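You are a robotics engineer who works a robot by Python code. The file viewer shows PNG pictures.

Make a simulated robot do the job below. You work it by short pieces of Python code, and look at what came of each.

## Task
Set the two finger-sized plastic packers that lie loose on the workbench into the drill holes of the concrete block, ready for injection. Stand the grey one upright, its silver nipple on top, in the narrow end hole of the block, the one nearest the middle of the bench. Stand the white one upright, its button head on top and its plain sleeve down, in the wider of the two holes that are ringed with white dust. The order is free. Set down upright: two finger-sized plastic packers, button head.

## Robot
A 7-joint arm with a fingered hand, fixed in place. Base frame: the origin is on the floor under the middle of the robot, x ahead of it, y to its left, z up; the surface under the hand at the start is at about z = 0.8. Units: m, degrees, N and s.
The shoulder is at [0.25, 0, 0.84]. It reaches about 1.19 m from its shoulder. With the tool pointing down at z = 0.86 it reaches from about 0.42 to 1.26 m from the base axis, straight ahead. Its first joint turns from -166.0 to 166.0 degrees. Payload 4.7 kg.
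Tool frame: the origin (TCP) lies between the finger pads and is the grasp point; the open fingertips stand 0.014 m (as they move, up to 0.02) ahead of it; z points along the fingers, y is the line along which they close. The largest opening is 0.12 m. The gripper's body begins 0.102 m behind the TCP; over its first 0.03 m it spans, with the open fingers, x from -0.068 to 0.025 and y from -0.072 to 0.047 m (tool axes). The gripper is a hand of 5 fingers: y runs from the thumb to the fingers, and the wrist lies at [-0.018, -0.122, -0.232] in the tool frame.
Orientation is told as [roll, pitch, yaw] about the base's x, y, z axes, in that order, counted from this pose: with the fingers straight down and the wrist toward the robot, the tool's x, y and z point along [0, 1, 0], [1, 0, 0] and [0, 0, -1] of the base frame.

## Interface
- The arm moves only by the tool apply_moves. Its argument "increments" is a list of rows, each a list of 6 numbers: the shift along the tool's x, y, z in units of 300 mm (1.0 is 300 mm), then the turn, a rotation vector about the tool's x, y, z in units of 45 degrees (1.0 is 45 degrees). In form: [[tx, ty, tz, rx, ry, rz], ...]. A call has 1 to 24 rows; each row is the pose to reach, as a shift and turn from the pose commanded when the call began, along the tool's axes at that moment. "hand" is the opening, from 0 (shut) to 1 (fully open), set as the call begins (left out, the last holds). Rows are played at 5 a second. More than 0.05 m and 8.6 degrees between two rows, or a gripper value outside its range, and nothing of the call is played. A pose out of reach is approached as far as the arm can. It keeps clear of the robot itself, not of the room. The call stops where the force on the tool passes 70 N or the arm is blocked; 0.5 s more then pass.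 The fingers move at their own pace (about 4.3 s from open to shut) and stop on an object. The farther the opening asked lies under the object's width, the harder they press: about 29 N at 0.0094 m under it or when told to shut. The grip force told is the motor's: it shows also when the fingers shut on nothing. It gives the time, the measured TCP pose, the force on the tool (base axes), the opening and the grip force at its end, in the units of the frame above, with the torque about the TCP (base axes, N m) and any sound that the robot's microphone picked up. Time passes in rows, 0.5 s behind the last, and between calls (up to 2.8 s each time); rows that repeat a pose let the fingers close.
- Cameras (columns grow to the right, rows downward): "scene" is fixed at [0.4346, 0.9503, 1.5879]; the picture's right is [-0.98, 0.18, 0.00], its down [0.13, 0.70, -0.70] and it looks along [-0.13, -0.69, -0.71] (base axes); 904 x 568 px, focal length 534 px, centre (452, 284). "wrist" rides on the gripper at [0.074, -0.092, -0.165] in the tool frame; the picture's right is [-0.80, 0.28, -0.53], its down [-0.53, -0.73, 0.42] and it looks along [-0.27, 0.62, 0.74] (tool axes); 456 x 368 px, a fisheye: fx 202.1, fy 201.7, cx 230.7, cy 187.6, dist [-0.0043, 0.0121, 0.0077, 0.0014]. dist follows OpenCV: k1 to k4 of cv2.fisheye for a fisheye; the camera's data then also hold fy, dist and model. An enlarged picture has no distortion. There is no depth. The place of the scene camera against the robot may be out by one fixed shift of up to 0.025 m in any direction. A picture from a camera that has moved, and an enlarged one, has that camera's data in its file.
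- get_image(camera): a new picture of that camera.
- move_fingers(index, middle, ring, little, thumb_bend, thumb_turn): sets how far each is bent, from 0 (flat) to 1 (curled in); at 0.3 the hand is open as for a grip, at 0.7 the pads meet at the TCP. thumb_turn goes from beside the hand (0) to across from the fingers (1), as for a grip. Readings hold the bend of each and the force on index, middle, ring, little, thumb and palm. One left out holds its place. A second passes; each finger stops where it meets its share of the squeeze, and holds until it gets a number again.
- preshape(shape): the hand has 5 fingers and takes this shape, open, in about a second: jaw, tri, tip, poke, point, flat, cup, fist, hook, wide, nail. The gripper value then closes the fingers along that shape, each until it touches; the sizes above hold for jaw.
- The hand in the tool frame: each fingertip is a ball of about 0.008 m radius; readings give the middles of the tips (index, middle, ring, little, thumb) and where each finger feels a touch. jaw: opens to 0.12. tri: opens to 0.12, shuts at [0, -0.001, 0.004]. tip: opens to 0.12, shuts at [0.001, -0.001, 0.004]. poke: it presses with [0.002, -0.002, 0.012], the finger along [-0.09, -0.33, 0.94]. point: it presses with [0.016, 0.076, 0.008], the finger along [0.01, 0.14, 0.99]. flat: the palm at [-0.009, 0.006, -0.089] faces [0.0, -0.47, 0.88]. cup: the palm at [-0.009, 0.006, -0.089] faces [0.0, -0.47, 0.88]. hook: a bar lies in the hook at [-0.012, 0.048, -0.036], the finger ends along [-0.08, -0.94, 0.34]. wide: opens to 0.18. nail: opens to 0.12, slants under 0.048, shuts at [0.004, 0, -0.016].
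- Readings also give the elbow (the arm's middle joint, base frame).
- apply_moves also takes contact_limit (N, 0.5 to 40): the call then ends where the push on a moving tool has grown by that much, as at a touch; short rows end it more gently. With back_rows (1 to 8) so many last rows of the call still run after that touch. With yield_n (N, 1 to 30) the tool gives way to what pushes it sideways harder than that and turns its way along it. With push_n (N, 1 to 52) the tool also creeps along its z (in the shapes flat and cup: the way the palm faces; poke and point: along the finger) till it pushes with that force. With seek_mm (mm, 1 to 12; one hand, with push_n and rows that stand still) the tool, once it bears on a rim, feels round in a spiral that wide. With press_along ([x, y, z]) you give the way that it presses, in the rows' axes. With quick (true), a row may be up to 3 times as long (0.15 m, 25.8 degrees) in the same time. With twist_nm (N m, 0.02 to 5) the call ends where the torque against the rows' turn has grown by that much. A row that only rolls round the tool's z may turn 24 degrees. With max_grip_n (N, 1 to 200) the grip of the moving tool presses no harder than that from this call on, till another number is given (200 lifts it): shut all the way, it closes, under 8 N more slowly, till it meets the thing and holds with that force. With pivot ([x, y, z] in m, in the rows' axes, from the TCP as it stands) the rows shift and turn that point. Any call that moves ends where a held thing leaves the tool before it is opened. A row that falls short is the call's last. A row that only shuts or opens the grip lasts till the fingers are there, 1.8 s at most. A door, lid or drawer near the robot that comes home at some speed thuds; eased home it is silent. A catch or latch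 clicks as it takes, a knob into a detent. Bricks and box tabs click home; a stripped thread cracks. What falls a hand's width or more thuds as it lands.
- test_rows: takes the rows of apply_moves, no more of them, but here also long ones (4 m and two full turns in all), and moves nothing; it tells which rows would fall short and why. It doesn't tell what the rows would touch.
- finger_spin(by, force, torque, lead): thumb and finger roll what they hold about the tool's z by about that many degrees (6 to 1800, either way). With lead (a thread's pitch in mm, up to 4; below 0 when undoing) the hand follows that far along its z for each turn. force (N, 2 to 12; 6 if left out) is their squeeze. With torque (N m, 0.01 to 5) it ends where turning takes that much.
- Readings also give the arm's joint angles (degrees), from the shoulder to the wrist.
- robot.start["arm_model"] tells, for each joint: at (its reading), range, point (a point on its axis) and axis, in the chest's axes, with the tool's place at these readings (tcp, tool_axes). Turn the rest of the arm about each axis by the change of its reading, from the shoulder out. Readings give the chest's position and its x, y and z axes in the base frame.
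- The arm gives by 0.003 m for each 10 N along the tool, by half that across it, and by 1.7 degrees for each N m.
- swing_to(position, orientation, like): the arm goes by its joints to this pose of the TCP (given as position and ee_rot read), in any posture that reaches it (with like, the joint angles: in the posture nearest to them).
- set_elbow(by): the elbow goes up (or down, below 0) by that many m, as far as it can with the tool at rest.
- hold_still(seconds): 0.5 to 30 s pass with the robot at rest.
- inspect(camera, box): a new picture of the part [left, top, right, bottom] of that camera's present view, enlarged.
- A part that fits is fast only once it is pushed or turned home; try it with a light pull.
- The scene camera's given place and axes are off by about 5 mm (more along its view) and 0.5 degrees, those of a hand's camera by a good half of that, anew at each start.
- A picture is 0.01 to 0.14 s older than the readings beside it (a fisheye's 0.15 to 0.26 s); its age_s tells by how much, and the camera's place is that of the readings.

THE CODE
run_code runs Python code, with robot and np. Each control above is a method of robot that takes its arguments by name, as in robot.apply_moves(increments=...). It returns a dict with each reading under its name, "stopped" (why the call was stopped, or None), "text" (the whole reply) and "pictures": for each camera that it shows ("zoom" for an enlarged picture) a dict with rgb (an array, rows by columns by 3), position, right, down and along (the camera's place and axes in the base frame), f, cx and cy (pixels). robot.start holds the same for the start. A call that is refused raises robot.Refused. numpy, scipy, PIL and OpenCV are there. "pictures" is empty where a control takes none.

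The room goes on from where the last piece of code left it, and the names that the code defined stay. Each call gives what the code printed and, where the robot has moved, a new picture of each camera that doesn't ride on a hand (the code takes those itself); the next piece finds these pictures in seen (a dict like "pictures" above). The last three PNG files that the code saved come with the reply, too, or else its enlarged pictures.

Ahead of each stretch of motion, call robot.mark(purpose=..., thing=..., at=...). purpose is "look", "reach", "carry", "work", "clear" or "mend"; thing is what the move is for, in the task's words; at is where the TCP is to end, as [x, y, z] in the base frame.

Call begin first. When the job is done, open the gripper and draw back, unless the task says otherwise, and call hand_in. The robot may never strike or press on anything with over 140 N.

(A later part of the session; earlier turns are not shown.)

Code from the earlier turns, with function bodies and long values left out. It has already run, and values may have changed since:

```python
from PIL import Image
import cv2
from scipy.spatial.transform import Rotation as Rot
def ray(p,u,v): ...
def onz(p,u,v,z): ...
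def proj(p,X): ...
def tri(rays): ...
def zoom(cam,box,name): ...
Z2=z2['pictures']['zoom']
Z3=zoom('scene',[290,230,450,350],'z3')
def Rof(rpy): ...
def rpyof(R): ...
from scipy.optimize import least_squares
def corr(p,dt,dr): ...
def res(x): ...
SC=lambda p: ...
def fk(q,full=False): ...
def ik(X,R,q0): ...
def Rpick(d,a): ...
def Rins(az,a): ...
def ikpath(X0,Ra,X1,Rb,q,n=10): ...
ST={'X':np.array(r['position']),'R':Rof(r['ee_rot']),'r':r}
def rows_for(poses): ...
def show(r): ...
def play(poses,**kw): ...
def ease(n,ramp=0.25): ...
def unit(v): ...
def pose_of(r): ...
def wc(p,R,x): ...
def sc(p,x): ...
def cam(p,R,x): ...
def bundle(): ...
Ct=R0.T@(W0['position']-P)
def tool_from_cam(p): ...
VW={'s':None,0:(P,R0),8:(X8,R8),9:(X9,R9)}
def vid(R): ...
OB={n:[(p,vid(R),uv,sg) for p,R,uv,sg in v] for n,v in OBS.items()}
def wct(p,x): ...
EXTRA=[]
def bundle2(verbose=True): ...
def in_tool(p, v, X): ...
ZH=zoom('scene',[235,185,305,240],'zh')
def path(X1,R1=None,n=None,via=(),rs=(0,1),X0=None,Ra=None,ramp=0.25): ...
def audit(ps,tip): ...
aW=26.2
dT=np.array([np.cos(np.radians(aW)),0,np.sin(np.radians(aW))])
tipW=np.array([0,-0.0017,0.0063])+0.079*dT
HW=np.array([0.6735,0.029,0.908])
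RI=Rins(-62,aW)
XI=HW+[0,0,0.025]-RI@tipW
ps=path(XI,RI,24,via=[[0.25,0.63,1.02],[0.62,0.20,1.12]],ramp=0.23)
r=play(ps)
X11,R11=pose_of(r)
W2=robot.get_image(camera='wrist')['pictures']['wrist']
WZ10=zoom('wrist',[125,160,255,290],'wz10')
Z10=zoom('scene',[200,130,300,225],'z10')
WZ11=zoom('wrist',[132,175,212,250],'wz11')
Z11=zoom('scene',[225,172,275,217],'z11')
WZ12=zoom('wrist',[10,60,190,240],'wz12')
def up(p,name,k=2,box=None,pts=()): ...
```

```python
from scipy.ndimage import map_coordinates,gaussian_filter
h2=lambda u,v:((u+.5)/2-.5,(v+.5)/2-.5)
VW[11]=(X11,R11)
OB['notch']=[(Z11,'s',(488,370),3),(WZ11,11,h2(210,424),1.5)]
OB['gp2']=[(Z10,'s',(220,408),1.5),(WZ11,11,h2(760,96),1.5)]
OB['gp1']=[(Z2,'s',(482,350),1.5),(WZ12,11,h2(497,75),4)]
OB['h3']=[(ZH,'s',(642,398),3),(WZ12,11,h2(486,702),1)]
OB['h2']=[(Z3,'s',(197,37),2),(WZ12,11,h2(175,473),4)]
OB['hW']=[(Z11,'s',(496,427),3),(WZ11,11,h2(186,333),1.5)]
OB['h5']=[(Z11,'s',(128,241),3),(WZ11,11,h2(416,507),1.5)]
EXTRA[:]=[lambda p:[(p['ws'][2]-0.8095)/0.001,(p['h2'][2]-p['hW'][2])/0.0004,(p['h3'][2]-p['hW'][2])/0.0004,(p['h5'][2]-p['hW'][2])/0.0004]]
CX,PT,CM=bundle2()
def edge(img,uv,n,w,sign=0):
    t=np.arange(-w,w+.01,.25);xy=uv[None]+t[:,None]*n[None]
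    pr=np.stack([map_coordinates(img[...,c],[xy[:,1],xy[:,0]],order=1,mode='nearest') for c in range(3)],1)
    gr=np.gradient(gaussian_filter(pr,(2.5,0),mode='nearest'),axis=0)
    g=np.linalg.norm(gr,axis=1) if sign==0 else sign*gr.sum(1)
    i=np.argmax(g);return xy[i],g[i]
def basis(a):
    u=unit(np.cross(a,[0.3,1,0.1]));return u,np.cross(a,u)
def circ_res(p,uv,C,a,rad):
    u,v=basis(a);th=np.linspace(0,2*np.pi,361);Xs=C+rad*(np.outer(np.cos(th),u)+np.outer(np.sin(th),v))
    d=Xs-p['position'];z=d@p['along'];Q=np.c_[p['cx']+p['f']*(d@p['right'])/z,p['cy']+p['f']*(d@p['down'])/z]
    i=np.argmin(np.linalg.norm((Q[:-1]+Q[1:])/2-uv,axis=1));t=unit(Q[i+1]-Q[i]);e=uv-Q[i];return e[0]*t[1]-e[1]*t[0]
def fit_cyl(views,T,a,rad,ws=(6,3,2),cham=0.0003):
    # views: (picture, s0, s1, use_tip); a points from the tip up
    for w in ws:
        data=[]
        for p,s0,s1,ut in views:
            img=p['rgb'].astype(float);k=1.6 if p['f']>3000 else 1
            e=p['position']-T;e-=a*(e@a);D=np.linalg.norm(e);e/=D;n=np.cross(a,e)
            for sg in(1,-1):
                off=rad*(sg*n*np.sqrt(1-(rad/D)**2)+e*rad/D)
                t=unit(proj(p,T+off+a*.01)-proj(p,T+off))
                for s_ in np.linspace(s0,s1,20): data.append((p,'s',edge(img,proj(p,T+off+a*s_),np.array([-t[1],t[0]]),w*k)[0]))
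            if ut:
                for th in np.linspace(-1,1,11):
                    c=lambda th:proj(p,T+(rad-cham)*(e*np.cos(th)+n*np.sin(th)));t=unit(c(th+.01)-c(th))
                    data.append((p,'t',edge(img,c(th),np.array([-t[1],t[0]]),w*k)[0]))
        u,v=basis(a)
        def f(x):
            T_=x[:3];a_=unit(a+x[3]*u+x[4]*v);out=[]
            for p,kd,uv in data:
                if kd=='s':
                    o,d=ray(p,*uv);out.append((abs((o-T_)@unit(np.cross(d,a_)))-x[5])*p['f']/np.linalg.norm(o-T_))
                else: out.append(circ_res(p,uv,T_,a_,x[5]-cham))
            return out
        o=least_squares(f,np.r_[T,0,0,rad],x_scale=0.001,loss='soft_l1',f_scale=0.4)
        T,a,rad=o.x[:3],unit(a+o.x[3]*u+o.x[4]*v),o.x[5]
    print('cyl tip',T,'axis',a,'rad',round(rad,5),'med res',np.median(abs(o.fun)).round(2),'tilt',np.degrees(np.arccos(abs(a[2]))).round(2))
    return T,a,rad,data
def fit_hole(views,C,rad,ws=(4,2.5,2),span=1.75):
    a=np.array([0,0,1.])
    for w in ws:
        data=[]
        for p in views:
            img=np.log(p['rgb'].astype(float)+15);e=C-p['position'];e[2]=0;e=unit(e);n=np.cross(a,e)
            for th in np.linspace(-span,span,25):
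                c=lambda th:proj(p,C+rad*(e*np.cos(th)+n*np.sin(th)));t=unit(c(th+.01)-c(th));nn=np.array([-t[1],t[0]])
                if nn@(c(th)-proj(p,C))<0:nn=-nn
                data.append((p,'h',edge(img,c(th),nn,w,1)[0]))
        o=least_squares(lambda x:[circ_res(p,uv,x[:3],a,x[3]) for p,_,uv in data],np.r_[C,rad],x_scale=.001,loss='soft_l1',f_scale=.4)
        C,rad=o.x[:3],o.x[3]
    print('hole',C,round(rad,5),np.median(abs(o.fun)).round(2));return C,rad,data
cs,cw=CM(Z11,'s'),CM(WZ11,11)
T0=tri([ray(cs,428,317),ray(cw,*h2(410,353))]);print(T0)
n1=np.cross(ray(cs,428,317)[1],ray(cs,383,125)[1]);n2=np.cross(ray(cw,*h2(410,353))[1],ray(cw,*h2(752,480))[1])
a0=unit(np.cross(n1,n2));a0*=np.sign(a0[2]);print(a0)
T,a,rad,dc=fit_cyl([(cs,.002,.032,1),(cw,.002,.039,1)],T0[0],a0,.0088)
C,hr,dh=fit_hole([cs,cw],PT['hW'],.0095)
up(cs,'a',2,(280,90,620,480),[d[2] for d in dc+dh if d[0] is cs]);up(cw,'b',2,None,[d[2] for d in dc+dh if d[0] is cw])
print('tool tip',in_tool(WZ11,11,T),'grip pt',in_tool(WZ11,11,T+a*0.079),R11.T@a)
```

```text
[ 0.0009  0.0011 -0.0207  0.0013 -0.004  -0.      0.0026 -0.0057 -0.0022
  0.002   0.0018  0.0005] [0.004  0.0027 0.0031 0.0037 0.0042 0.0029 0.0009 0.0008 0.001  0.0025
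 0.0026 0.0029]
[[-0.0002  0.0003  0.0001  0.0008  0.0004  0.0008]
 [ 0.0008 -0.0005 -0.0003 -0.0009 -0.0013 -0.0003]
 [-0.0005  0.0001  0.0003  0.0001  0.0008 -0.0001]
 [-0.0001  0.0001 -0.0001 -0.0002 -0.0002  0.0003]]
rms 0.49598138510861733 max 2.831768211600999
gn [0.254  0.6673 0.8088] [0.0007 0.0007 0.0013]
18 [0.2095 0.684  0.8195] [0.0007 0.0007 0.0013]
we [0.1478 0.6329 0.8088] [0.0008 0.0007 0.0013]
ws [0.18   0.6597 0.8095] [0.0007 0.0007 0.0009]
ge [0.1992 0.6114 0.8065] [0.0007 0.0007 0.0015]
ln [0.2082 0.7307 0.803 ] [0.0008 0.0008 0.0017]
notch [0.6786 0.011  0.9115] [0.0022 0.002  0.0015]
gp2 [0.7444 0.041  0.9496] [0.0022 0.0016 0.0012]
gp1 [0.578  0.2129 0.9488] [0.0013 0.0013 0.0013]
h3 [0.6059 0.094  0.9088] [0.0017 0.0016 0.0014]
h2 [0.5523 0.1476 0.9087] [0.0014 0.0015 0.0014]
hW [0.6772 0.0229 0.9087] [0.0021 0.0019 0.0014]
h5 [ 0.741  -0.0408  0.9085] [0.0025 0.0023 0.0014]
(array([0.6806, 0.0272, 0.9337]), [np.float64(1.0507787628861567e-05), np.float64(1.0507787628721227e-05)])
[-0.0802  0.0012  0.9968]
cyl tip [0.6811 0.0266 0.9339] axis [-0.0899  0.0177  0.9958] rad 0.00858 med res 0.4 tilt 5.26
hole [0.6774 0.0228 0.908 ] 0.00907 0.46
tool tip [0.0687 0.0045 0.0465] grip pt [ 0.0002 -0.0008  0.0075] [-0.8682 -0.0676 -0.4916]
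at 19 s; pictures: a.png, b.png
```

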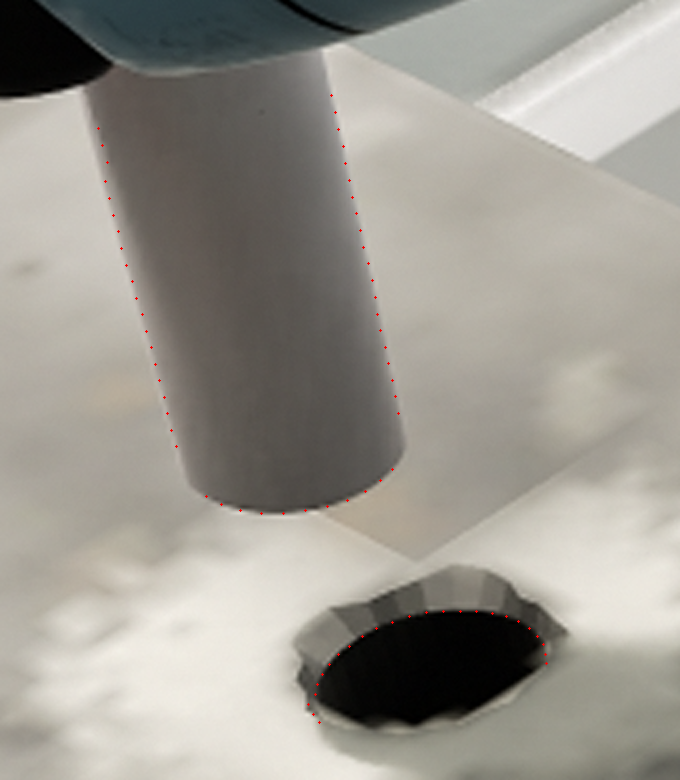

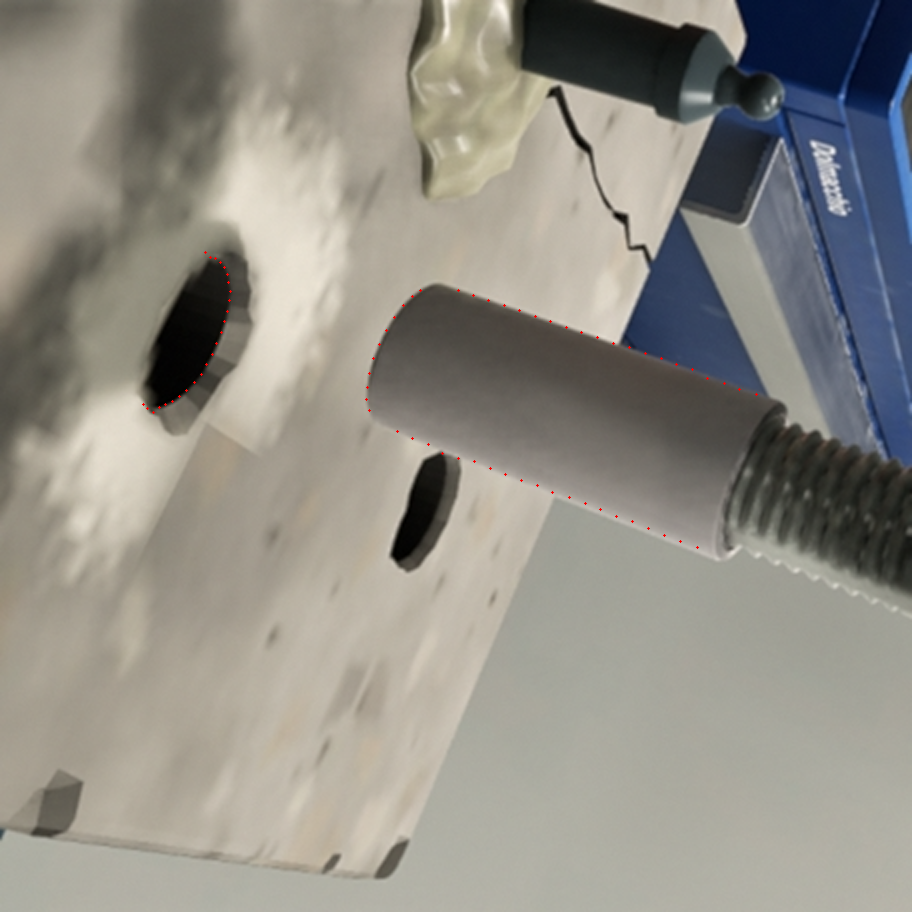

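```python
def align(T,a,Tgoal,tip_tool):
    ax=np.cross(a,[0,0,1.]);M=Rot.from_rotvec(unit(ax)*np.arcsin(np.linalg.norm(ax))).as_matrix() if np.linalg.norm(ax)>1e-6 else np.eye(3)
    Rn=M@ST['R'];return ST['X']+ST['R']@tip_tool+(Tgoal-T)-Rn@tip_tool,Rn
HW=C.copy()
a=unit([-0.085,0.009,0.996]);T=np.array([0.6808,0.0269,0.9338]);tipW=np.array([0.069,0.0045,0.046])
Xn,Rn=align(T,a,np.array([HW[0],HW[1],0.9155]),tipW)
r=play(path(Xn,Rn,6));r12=r;X12,R12=pose_of(r)
WZ13=zoom('wrist',[132,175,212,250],'wz13');Z12=zoom('scene',[225,172,275,217],'z12');up(WZ13,'wz13')
print(tool_from_cam(WZ13)[0],ST['X'],rpyof(ST['R']))
```

```text
{'t': 20.7, 'stopped': None, 'position': [0.6769, 0.0295, 0.9982], 'ee_rot': [-61.2, 3.8, 28.0], 'force': [-0.5, 0.1, -0.2], 'wrist_torque': [-0.01, 0.0, 0.02], 'gripper_width': 0.0172, 'grip_force': 6.7, 'finger forces': [5.4, 0.0, 0.1, 0.0, 5.1, 0.0], 'joint angles': [-32.4, -32.2, 23.2, 126.3, -79.5, 49.0, 30.6]}
tips [0.0005, 0.0152, 0.0041] [0.0019, -0.0181, 0.0031]
touch [[-0.0006, 0.0093, 0.0043], None, None, None, [-0.0001, -0.0103, 0.0044]]
joints allow a turn about the tool's z of [130.0, -210.0]
[0.6767 0.0293 0.9989] [0.676  0.0299 0.997 ] [-61.0494   4.0628  28.0976]
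at 21 s; pictures: scene, z12.png, wz13.png
```

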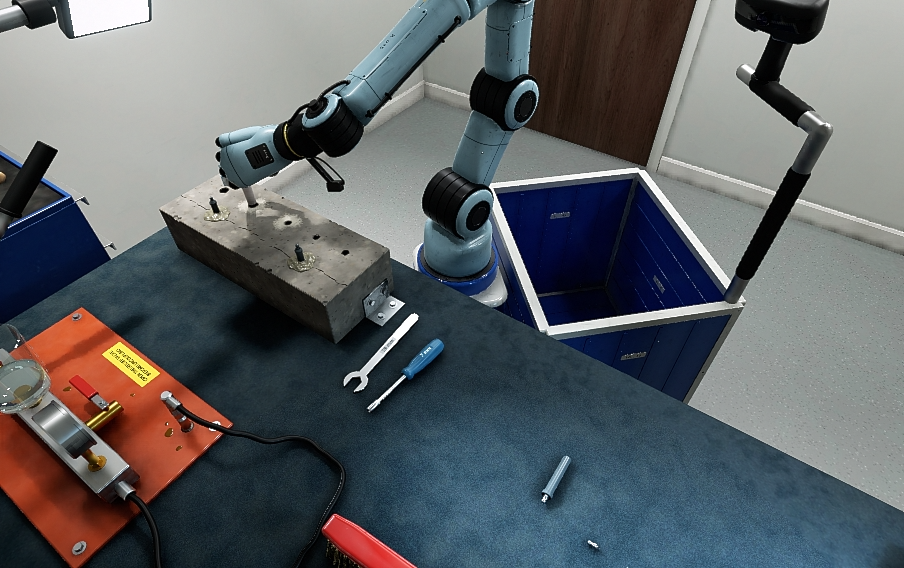

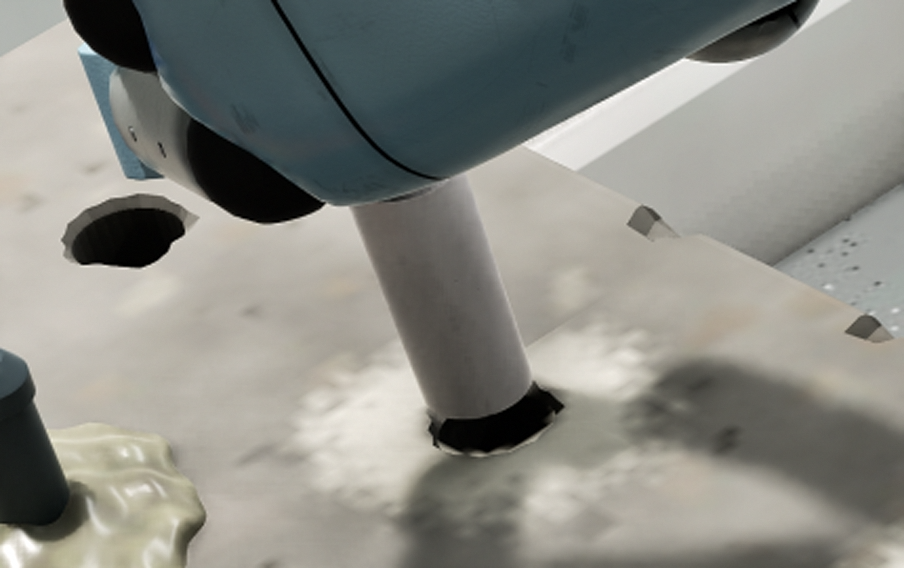

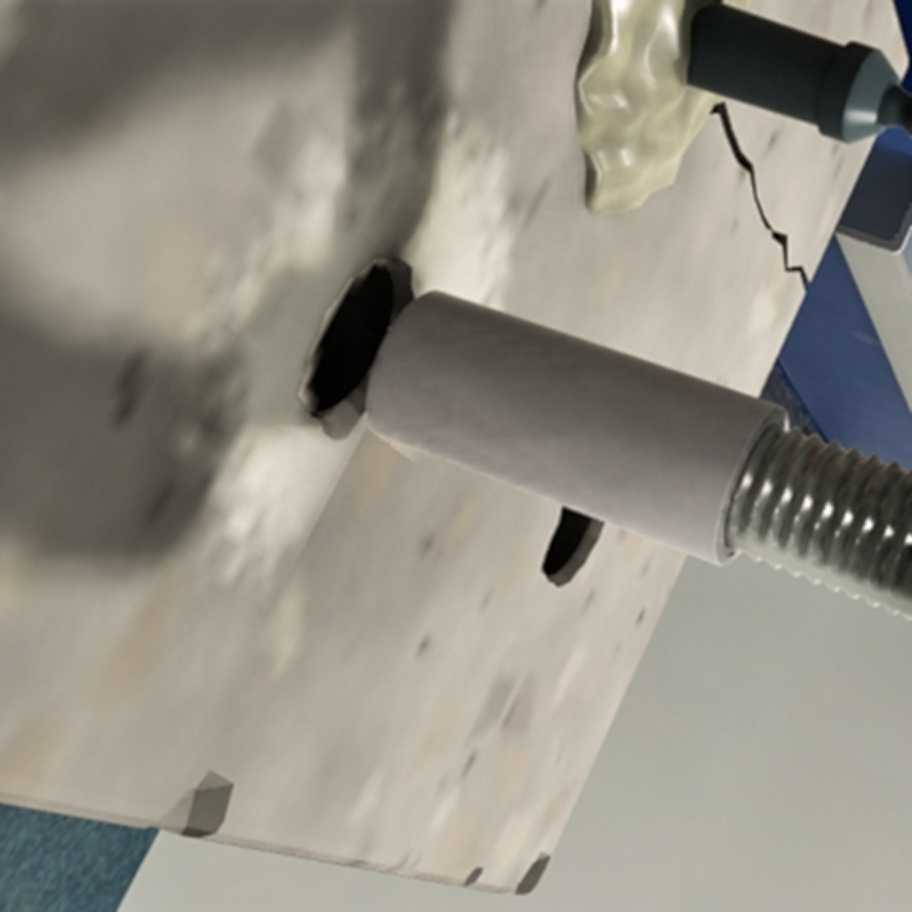

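```python
def reg_hole(p,C,rad,ths,ws=(5,3,2)):
    a=np.array([0,0,1.]);img=np.log(p['rgb'].astype(float)+15);q=p
    for w in ws:
        e=C-q['position'];vd=unit(e);e[2]=0;e=unit(e);n=np.cross(a,e);m=np.cross(vd,n);data=[]
        for th in ths:
            c=lambda th:proj(q,C+rad*(e*np.cos(th)+n*np.sin(th)));t=unit(c(th+.01)-c(th));nn=np.array([-t[1],t[0]])
            if nn@(c(th)-proj(q,C))<0:nn=-nn
            data.append(edge(img,c(th),nn,w,1)[0])
        o=least_squares(lambda x:[circ_res(q,uv,C+x[0]*n+x[1]*m,a,rad) for uv in data],[0,0],x_scale=.001,loss='soft_l1',f_scale=.4)
        q=corr(q,-(o.x[0]*n+o.x[1]*m),np.zeros(3))
    print('cam shift',q['position']-p['position'],np.median(abs(o.fun)));return q,data
cs=sc(Z12,CX);cw=wct(WZ13,CX)
print(proj(cw,HW)*2)
cw,dd=reg_hole(cw,HW,hr,np.r_[np.linspace(-1.75,-.8,9),np.linspace(.3,1.75,12)])
T0=tri([ray(cs,479,388),ray(cw,*h2(409,360))]);print(T0)
n1=np.cross(ray(cs,479,388)[1],ray(cs,410,190)[1]);n2=np.cross(ray(cw,*h2(409,360))[1],ray(cw,*h2(751,484))[1])
a0=unit(np.cross(n1,n2));a0*=np.sign(a0[2]);print(a0)
T,a,rad,dc=fit_cyl([(cs,.003,.036,1),(cw,.002,.039,1)],T0[0],a0,.00875,ws=(3,1.5))
print(T-HW)
ring=lambda p,C,r,n=40:[proj(p,C+r*np.array([np.cos(t),np.sin(t),0])) for t in np.linspace(0,6.283,n)]
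up(cs,'a',2,(320,150,620,480),[d[2] for d in dc if d[0] is cs]+ring(cs,HW,hr));up(cw,'b',3,(120,100,420,300),[d[2] for d in dc if d[0] is cw]+ring(cw,HW,hr))
```

```text
[338.1703 334.1633]
cam shift [-0.0002  0.0001 -0.0005] 0.626589785633148
(array([0.6778, 0.0225, 0.9161]), [np.float64(4.559621918013425e-06), np.float64(4.559621917935959e-06)])
[ 0.011  -0.002   0.9999]
cyl tip [0.6782 0.0221 0.916 ] axis [0.0081 0.0105 0.9999] rad 0.00857 med res 0.36 tilt 0.76
[ 0.0008 -0.0007  0.008 ]
at 21 s; pictures: a.png, b.png
```

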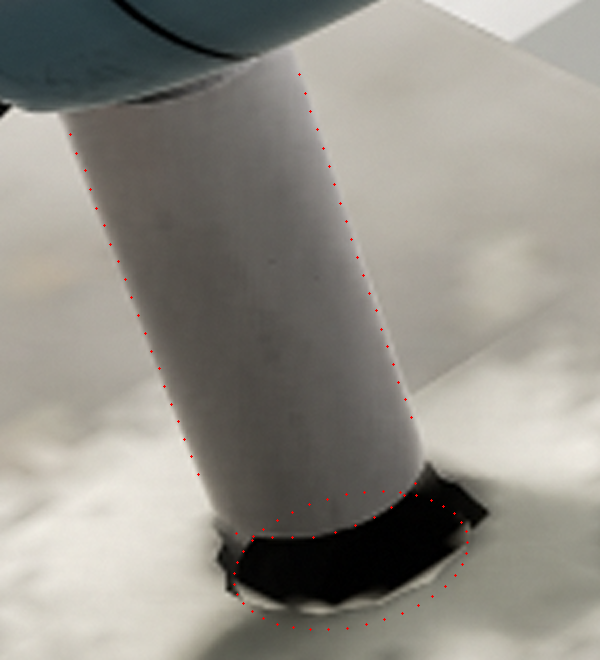

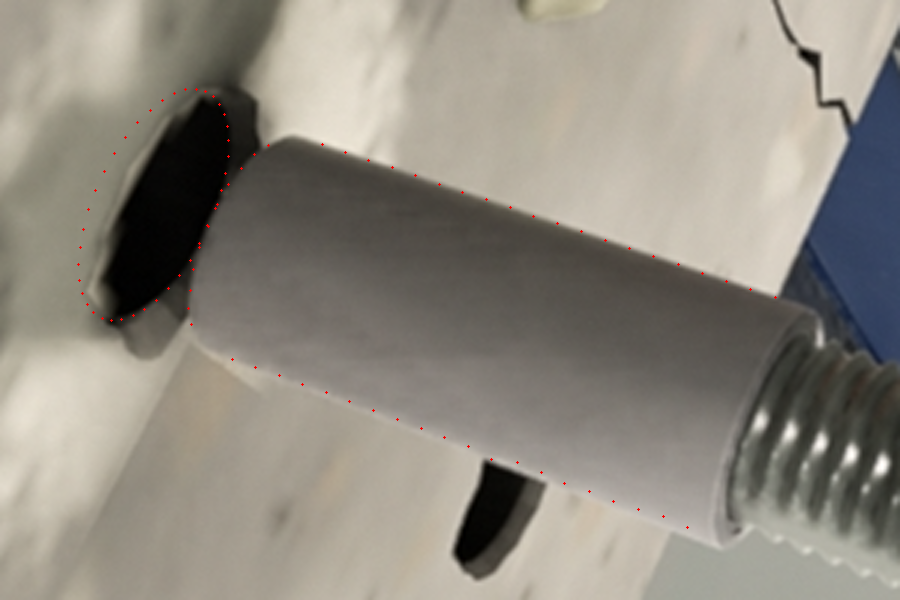

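```python
Xa=ST['X']+[-0.0006,0.0005,0];Ra_=ST['R']
r=play([(Xa-[0,0,d],Ra_) for d in(0.001,0.003,0.005,0.007,0.009,0.011,0.013,0.016,0.019)],contact_limit=2.5)
WZ14=zoom('wrist',[132,175,242,275],'wz14');Z13=zoom('scene',[225,172,275,217],'z13');up(WZ14,'wz14')
```

```text
{'t': 22.5, 'stopped': "stopped in row 6: the force on the tool changed by as much as was asked; the commanded pose now lies on the row's line, as far along as the tool got", 'position': [0.6782, 0.031, 0.99], 'ee_rot': [-61.1, 4.0, 28.0], 'force': [0.6, -0.1, 1.7], 'wrist_torque': [0.03, 0.01, 0.0], 'gripper_width': 0.0173, 'grip_force': 8.0, 'finger forces': [6.8, 0.0, 0.0, 0.0, 6.5, 0.0], 'joint angles': [-32.3, -30.5, 21.2, 128.0, -80.3, 48.6, 32.0]}
tips [0.0005, 0.0152, 0.0041] [-0.0001, -0.0164, 0.0028]
touch [[0.0009, 0.0092, 0.0054], None, None, None, [-0.0012, -0.0111, 0.0054]]
joints allow a turn about the tool's z of [130.0, -210.0]
stopped in row 6 the force on the tool changed by as much as was asked; the commanded pose now lies on the row's line, as far along as the tool got
at 23 s; pictures: scene, z13.png, wz14.png
```

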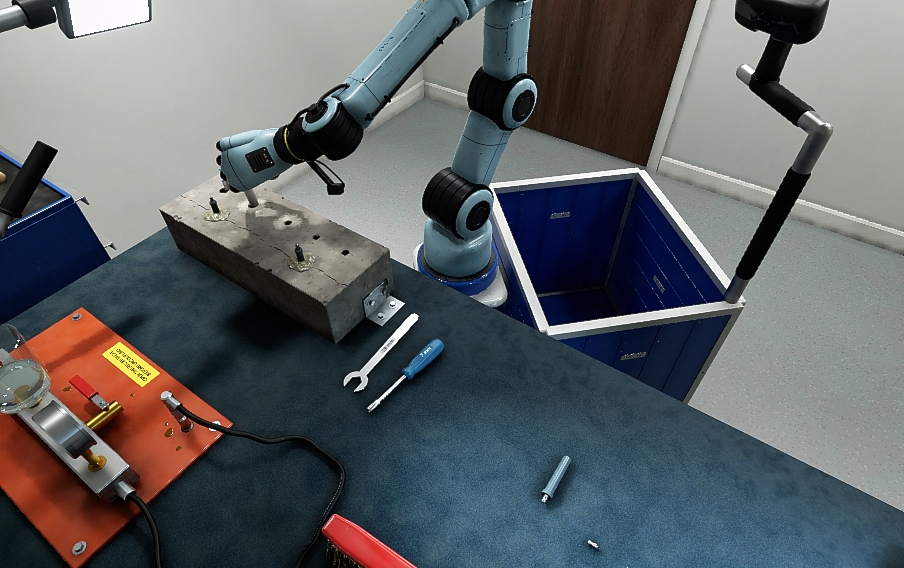

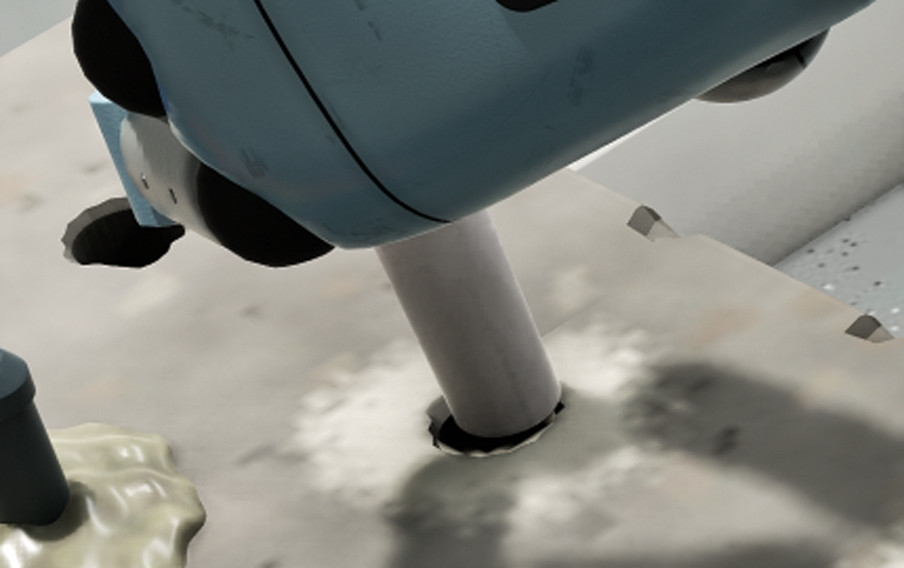

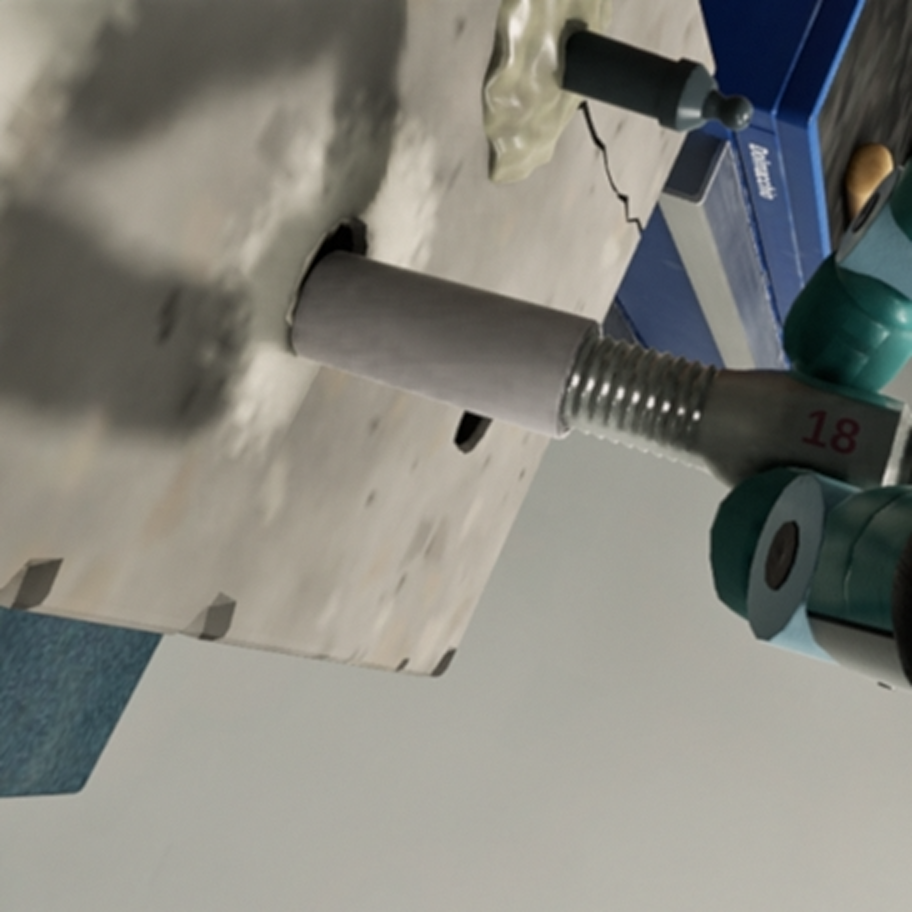

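```python
r13=r
print(tool_from_cam(WZ14)[0],rpyof(tool_from_cam(WZ14)[1]),Xa)
WZ15=zoom('wrist',[132,175,212,250],'wz15')
def reg_plane(pref,pnew,z,mask_fn=None,verbose=True):
    # shift of the new camera, from the block's texture seen in a registered view
    def Hm(p):
        K=np.array([[p['f'],0,p['cx']],[0,p['f'],p['cy']],[0,0,1]]);Rm=np.array([p['right'],p['down'],p['along']])
        return K@np.c_[Rm[:,0],Rm[:,1],Rm@(np.array([0,0,z])-p['position'])]
    return Hm(pnew)@np.linalg.inv(Hm(pref))
cw13=cw
cs=sc(Z13,CX);cw=corr(wct(WZ15,CX),np.array([-0.0002,0.0001,-0.0005]),np.zeros(3))
H=reg_plane(cw13,cw,0.9115)
wp=cv2.warpPerspective(WZ13['rgb'],H,(456,456))
def hp(im):
    g=np.log(im.astype(np.float32).mean(2)+10);return (gaussian_filter(g,.8)-gaussian_filter(g,4)).astype(np.float32)
def match(A_,B_,c,h=16,s=12):
    x,y=int(c[0]),int(c[1]);t=A_[y-h:y+h,x-h:x+h];b=B_[y-h-s:y+h+s,x-h-s:x+h+s]
    m=cv2.matchTemplate(b,t,cv2.TM_CCOEFF_NORMED);m4=cv2.resize(m,None,fx=8,fy=8,interpolation=cv2.INTER_CUBIC)
    j,i=np.unravel_index(m4.argmax(),m4.shape);return (np.array([i,j])+.5)/8-.5-s,m4.max()
for c in[(385,125),(225,300),(260,345),(105,195),(135,375),(290,395),(280,120)]:
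    print(c,match(hp(wp),hp(WZ15['rgb']),c))
print('hand in scene',match(hp(Z12['rgb']),hp(Z13['rgb']),(370,130),45,60),proj(cs,np.array([0.64,0.11,1.02]))-proj(cs,np.array([0.64,0.11,1.028])))
up(WZ15,'b')
```

```text
[0.6783 0.0292 0.9909] [-60.976    3.9453  27.8992] [0.6754 0.0304 0.997 ]
(385, 125) (array([-2.4375,  0.3125]), np.float32(1.0119007))
(225, 300) (array([-2.1875, -0.5625]), np.float32(0.97248644))
(260, 345) (array([-1.6875, -1.5625]), np.float32(0.98849505))
(105, 195) (array([-0.5625, -1.6875]), np.float32(0.9203802))
(135, 375) (array([-1.5625, -1.4375]), np.float32(0.8100688))
(290, 395) (array([-2.4375, -0.5625]), np.float32(0.97954786))
(280, 120) (array([-2.3125,  0.4375]), np.float32(0.99263287))
hand in scene (array([ 7.6875, 42.4375]), np.float32(1.0128098)) [15.3589 47.9741]
at 23 s; pictures: wz15.png, b.png
```

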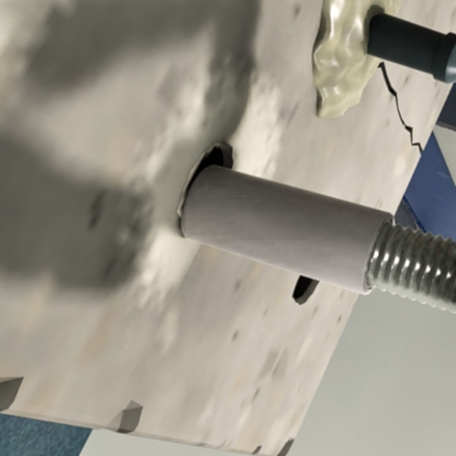

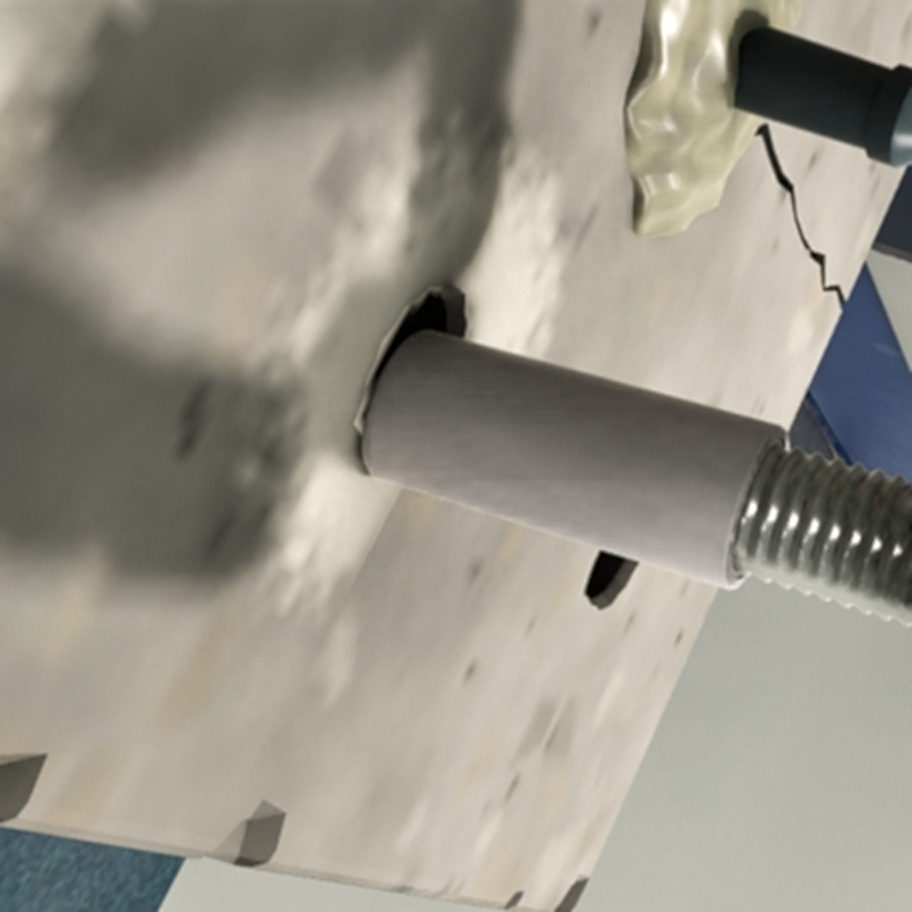

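```python
def register(pref,p,cs_,z=0.9115,h=16,s=14):
    q=p
    for it in range(2):
        wp=cv2.warpPerspective(pref['rgb'],reg_plane(pref,q,z),q['rgb'].shape[1::-1]);A_,B_=hp(wp),hp(q['rgb']);obs=[]
        for Xw in cs_:
            c=proj(q,Xw).round()
            if min(c)<h+s or max(c)>456-h-s: continue
            d,sc_=match(A_,B_,c,h,s)
            if sc_>0.8: obs.append((onz(q,*c,z),c+d))
        o=least_squares(lambda x:np.r_[np.concatenate([proj(corr(q,x[:3],x[3:]),X)-uv for X,uv in obs])/0.4,x[:3]/0.0007,x[3:]/0.0015],np.zeros(6),x_scale=.001,loss='soft_l1')
        q=corr(q,o.x[:3],o.x[3:])
    print('registered',len(obs),q['position']-p['position'],np.abs(o.fun).max().round(2));return q
FEAT=[onz(cw,*c,0.9115) for c in[(385,125),(225,300),(260,345),(105,195),(290,395),(280,120)]]
cw=register(cw13,cw,FEAT);cw15=cw
def init_cyl(cs,s_tip,s_up,cw,w_tip,w_up):
    T0=tri([ray(cs,*s_tip),ray(cw,*w_tip)])
    a0=unit(np.cross(np.cross(ray(cs,*s_tip)[1],ray(cs,*s_up)[1]),np.cross(ray(cw,*w_tip)[1],ray(cw,*w_up)[1])));a0*=np.sign(a0[2]);print(T0,a0);return T0[0],a0
T0,a0=init_cyl(cs,(507,405),(432,230),cw,h2(403,403),h2(757,507))
T,a,rad,dc=fit_cyl([(cs,.003,.03,1),(cw,.002,.039,1)],T0,a0,.00875,ws=(3,1.5))
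print(T-HW,'grip',T+a*0.078-HW)
up(cs,'a',2,(320,150,620,480),[d[2] for d in dc if d[0] is cs]+ring(cs,HW+[0,0,.0035],hr));up(cw,'b',3,(120,110,420,310),[d[2] for d in dc if d[0] is cw]+ring(cw,HW+[0,0,.0035],hr))
```

```text
registered 6 [-0.0016  0.0003  0.0007] 1.49
(array([0.6752, 0.0196, 0.9103]), [np.float64(0.00011888339013087832), np.float64(0.00011888339013087867)]) [0.0606 0.0383 0.9974]
cyl tip [0.6752 0.0194 0.9105] axis [0.0648 0.0484 0.9967] rad 0.00856 med res 0.33 tilt 4.64
[-0.0022 -0.0034  0.0024] grip [0.0028 0.0004 0.0802]
at 23 s; pictures: a.png, b.png
```

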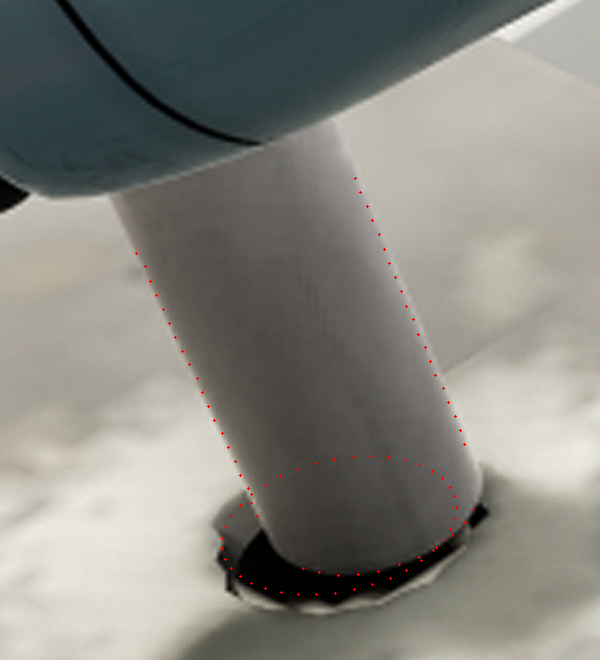

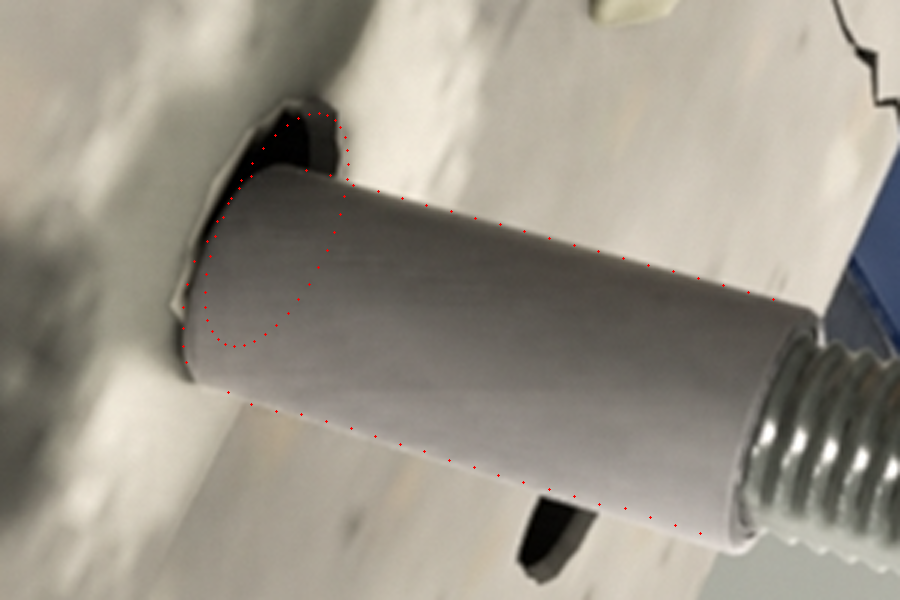

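```python
G1=zoom('wrist',[190,195,260,265],'g1')
robot.mark(purpose='mend',thing='white packer',at=[0.676,0.030,0.993])
tipW=in_tool(WZ15,11,T) if False else Rof(r13['ee_rot']).T@(T-np.array([0.6783,0.030,0.9905]));print(tipW)
Xn,Rn=align(T,a,np.array([HW[0],HW[1],T[2]+0.003]),tipW)
r=play(path(Xn,Rn,5,via=[ST['X']+[0,0,0.003]],rs=(0.25,1)));r14=r
WZ16=zoom('wrist',[132,175,212,250],'wz16');Z14=zoom('scene',[225,172,275,217],'z14');up(WZ16,'wz16')
G2=robot.inspect(camera='wrist',box=[190,195,260,265])['pictures']['zoom'];Image.fromarray(np.hstack([G1['rgb'],G2['rgb']])).save('g.png')
print(tool_from_cam(WZ16)[0],ST['X'],rpyof(ST['R']))
```

```text
[ 0.0665 -0.0021  0.0458]
{'t': 23.8, 'stopped': None, 'position': [0.6752, 0.0298, 0.9921], 'ee_rot': [-60.4, -0.4, 27.9], 'force': [0.9, -0.4, -0.7], 'wrist_torque': [0.01, -0.03, -0.01], 'gripper_width': 0.0166, 'grip_force': 7.3, 'finger forces': [5.2, 0.0, 0.0, 0.1, 4.8, 0.0], 'joint angles': [-32.5, -34.4, 24.9, 127.5, -83.3, 48.2, 36.9]}
tips [0.0005, 0.0152, 0.0041] [0.0011, -0.017, 0.0039]
touch [[-0.0006, 0.0097, 0.0061], None, None, None, [0.0002, -0.0117, 0.0049]]
joints allow a turn about the tool's z of [130.0, -210.0]
[0.6732 0.0291 0.9949] [0.6752 0.0305 0.9935] [-60.3931  -0.5878  28.0211]
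at 24 s; pictures: scene, z14.png, wz16.png, g.png
```

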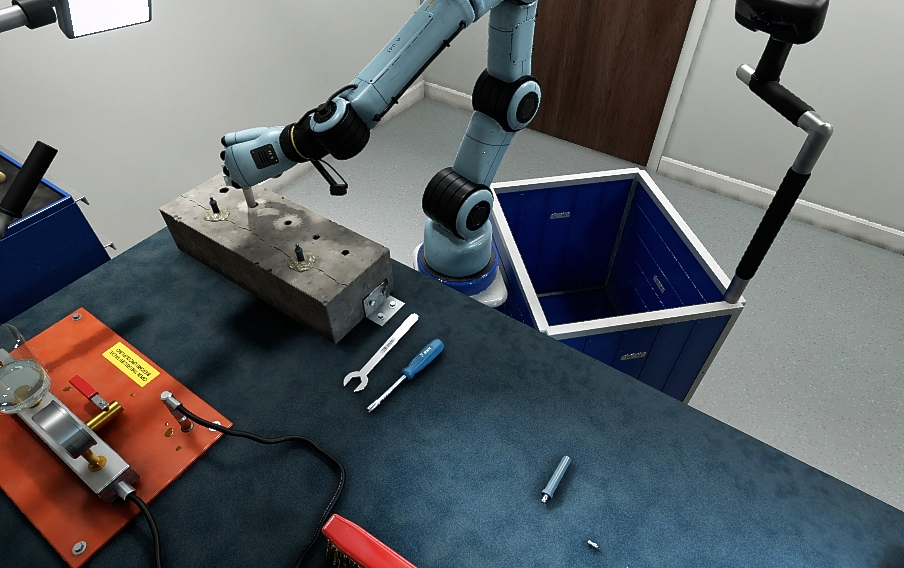

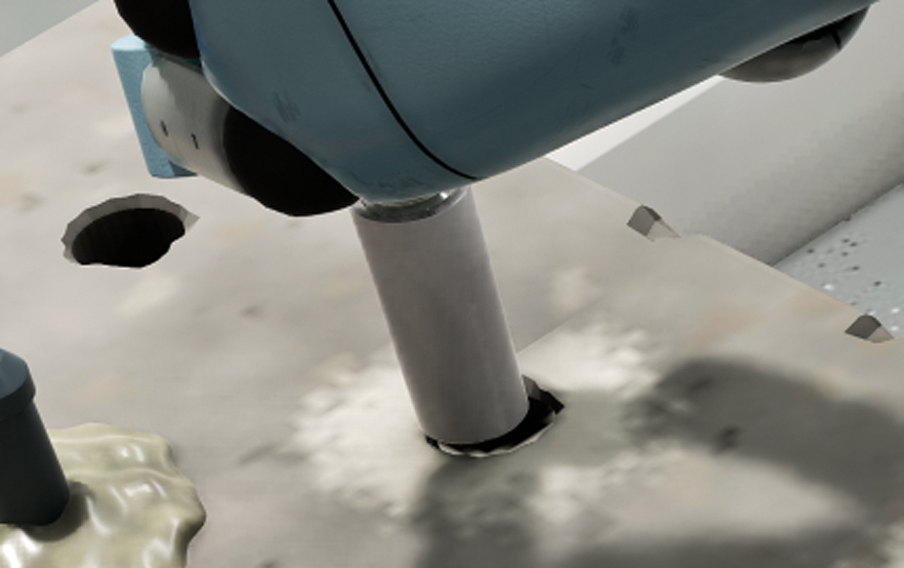

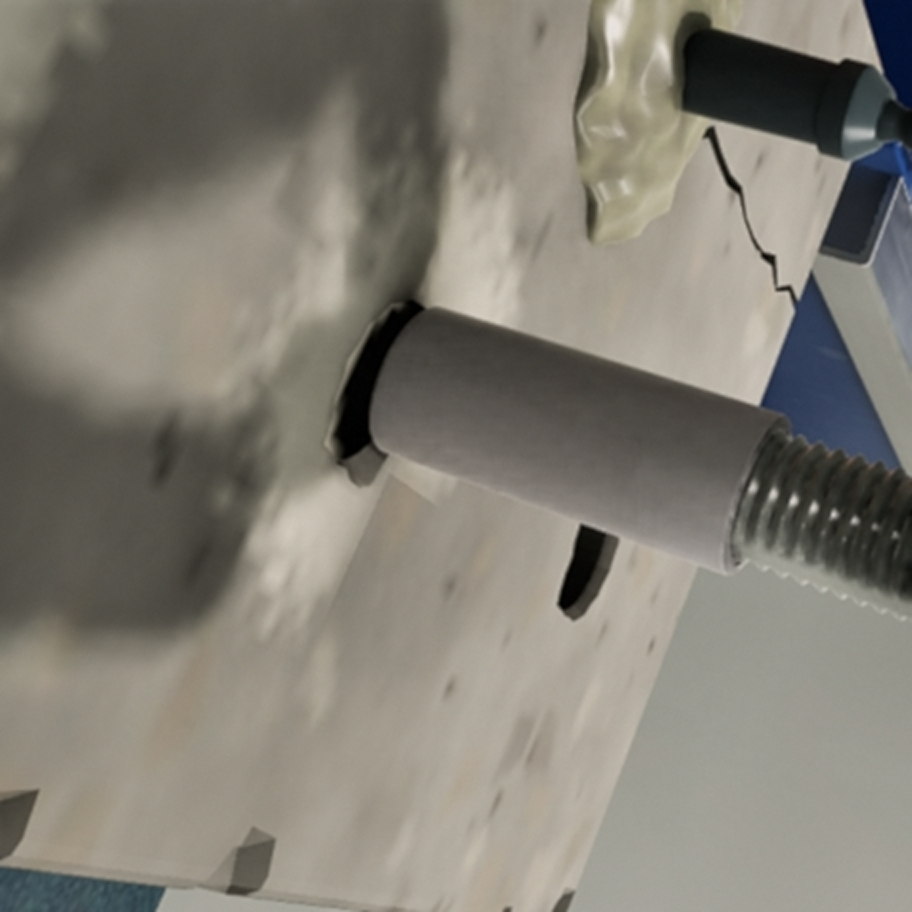

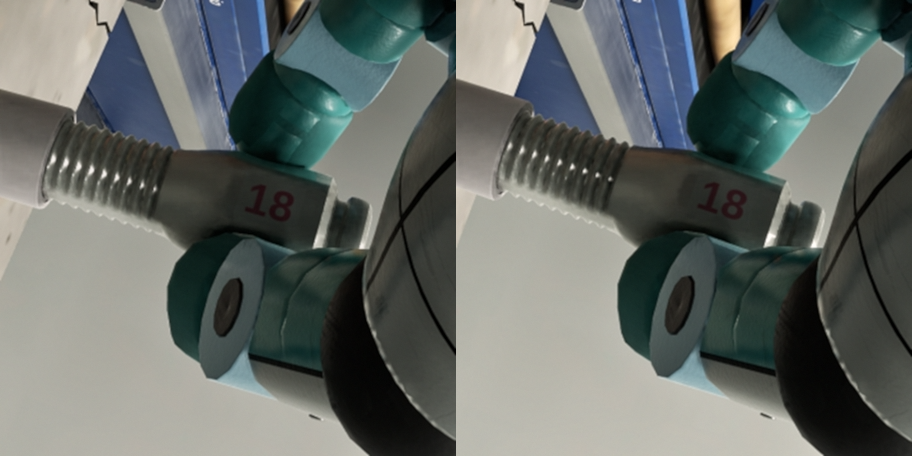

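```python
cs=sc(Z14,CX);cw=register(cw13,corr(wct(WZ16,CX),np.array([0.0003,0.0001,-0.0008]),np.zeros(3)),FEAT);cw16=cw
T0,a0=init_cyl(cs,(474,414),(413,200),cw,h2(411,377),h2(758,493))
T,a,rad,dc=fit_cyl([(cs,.003,.036,1),(cw,.002,.039,1)],T0,a0,.00875,ws=(3,1.5))
print(T-HW,'grip',T+a*0.078-HW)
def in_tool2(p,q,X):
    c=np.linalg.solve(np.c_[q['right'],q['down'],q['along']],X-q['position'])
    q0=wct(p,CX);Xw=q0['position']+np.c_[q0['right'],q0['down'],q0['along']]@c
    Xt,Rt=tool_from_cam(p);return Rt.T@(Xw-Xt)
print(in_tool2(WZ16,cw,T),in_tool2(WZ16,cw,T+a*0.078))
up(cs,'a',2,(320,150,620,480),[d[2] for d in dc if d[0] is cs]+ring(cs,HW+[0,0,.0025],hr));up(cw,'b',3,(120,110,420,310),[d[2] for d in dc if d[0] is cw]+ring(cw,HW+[0,0,.0025],hr))
```

```text
registered 6 [ 0.0015 -0.0001 -0.0001] 1.86
(array([0.6794, 0.0241, 0.9125]), [np.float64(0.0001875155324952004), np.float64(0.00018751553249526047)]) [-0.0347 -0.0181  0.9992]
cyl tip [0.6795 0.0241 0.9126] axis [-0.0205 -0.0355  0.9992] rad 0.0086 med res 0.48 tilt 2.35
[0.002  0.0013 0.0046] grip [ 0.0004 -0.0015  0.0825]
[0.0679 0.0018 0.0455] [-0.0009 -0.0008  0.0088]
at 24 s; pictures: a.png, b.png
```

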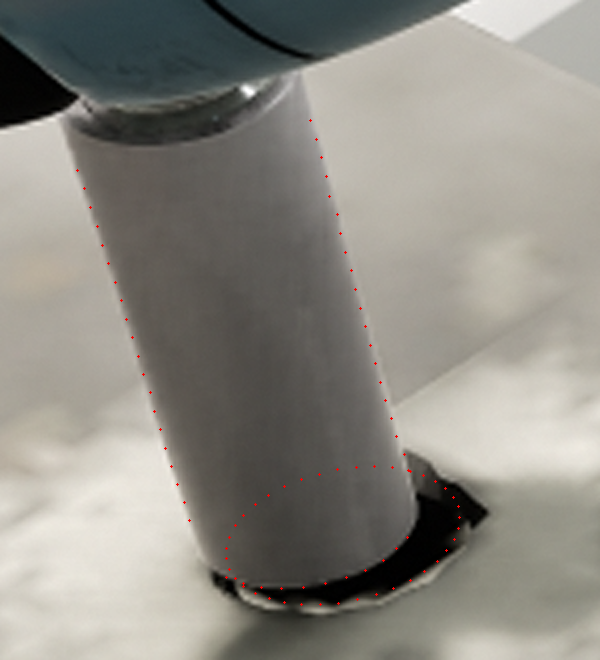

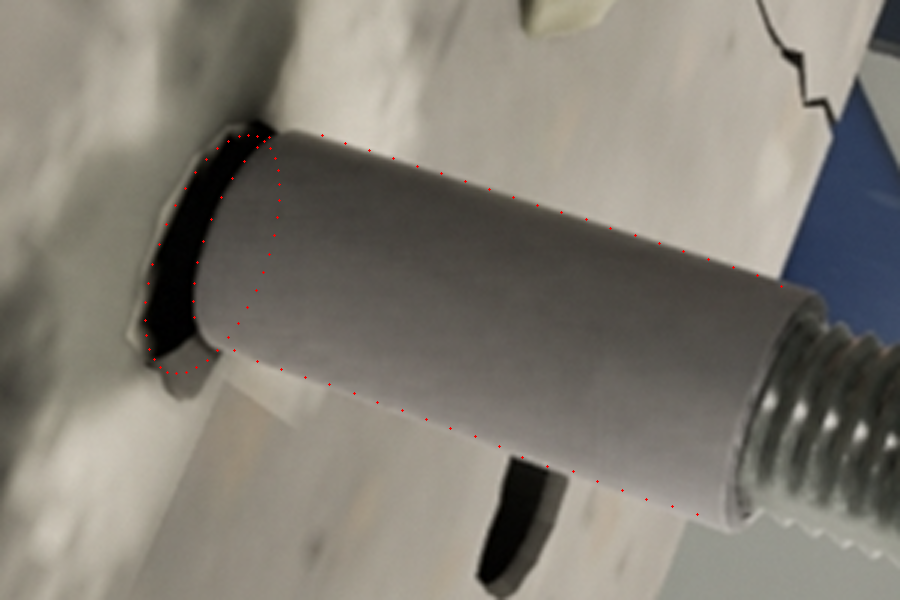

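```python
robot.mark(purpose='carry',thing='white packer',at=[0.674,0.029,0.955])
r=play(path(ST['X']+[-0.0019,-0.0012,-0.001],None,3))
def measureW(T,a,ws=(7,4,2),s1=.036,tip=1):
    wz=robot.inspect(camera='wrist',box=[132,175,212,250])['pictures']['zoom'];z=robot.inspect(camera='scene',box=[225,172,275,217])['pictures']['zoom']
    print('tool by cam',tool_from_cam(wz)[0],'cmd',ST['X'])
    cs=sc(z,CX);cw=register(cw13,corr(wct(wz,CX),np.array([0.0003,0.0001,-0.0006]),np.zeros(3)),FEAT)
    T,a,rad,dc=fit_cyl([(cs,.004,s1,tip),(cw,.004,.039,tip)],T,a,.0086,ws=ws)
    print('tip off',T-HW,'grip off',T+a*0.078-HW,'in tool',in_tool2(wz,cw,T),in_tool2(wz,cw,T+a*0.078))
    up(cs,'a',2,(320,150,620,480),[d[2] for d in dc if d[0] is cs]+ring(cs,HW+[0,0,.0025],hr));up(cw,'b',3,(120,110,420,310),[d[2] for d in dc if d[0] is cw]+ring(cw,HW+[0,0,.0025],hr))
    return T,a,cs,cw
T,a,cs,cw=measureW(T+[-0.0019,-0.0012,-0.001],a)
```

```text
{'t': 24.8, 'stopped': None, 'position': [0.6714, 0.0287, 0.9925], 'ee_rot': [-60.4, -0.5, 27.9], 'force': [0.4, -0.5, 0.0], 'wrist_torque': [0.0, -0.01, 0.0], 'gripper_width': 0.0166, 'grip_force': 5.9, 'finger forces': [5.2, 0.1, 0.1, 0.1, 4.9, 0.1], 'joint angles': [-32.6, -34.7, 25.0, 127.9, -83.4, 48.2, 37.1]}
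tips [0.0005, 0.0152, 0.0041] [0.0011, -0.017, 0.0039]
touch [[-0.0001, 0.0089, 0.0056], None, None, None, [0.0007, -0.0108, 0.0047]]
joints allow a turn about the tool's z of [130.0, -210.0]
tool by cam [0.6715 0.0268 0.9926] cmd [0.6733 0.0293 0.9925]
registered 6 [0.0006 0.0018 0.0006] 1.7
cyl tip [0.6771 0.0244 0.9108] axis [-0.0333 -0.0237  0.9992] rad 0.00857 med res 0.6 tilt 2.34
tip off [-0.0003  0.0016  0.0027] grip off [-0.0029 -0.0002  0.0807] in tool [0.0686 0.0014 0.0456] [ 0.0005 -0.001   0.0076]
at 25 s; pictures: scene, a.png, b.png
```

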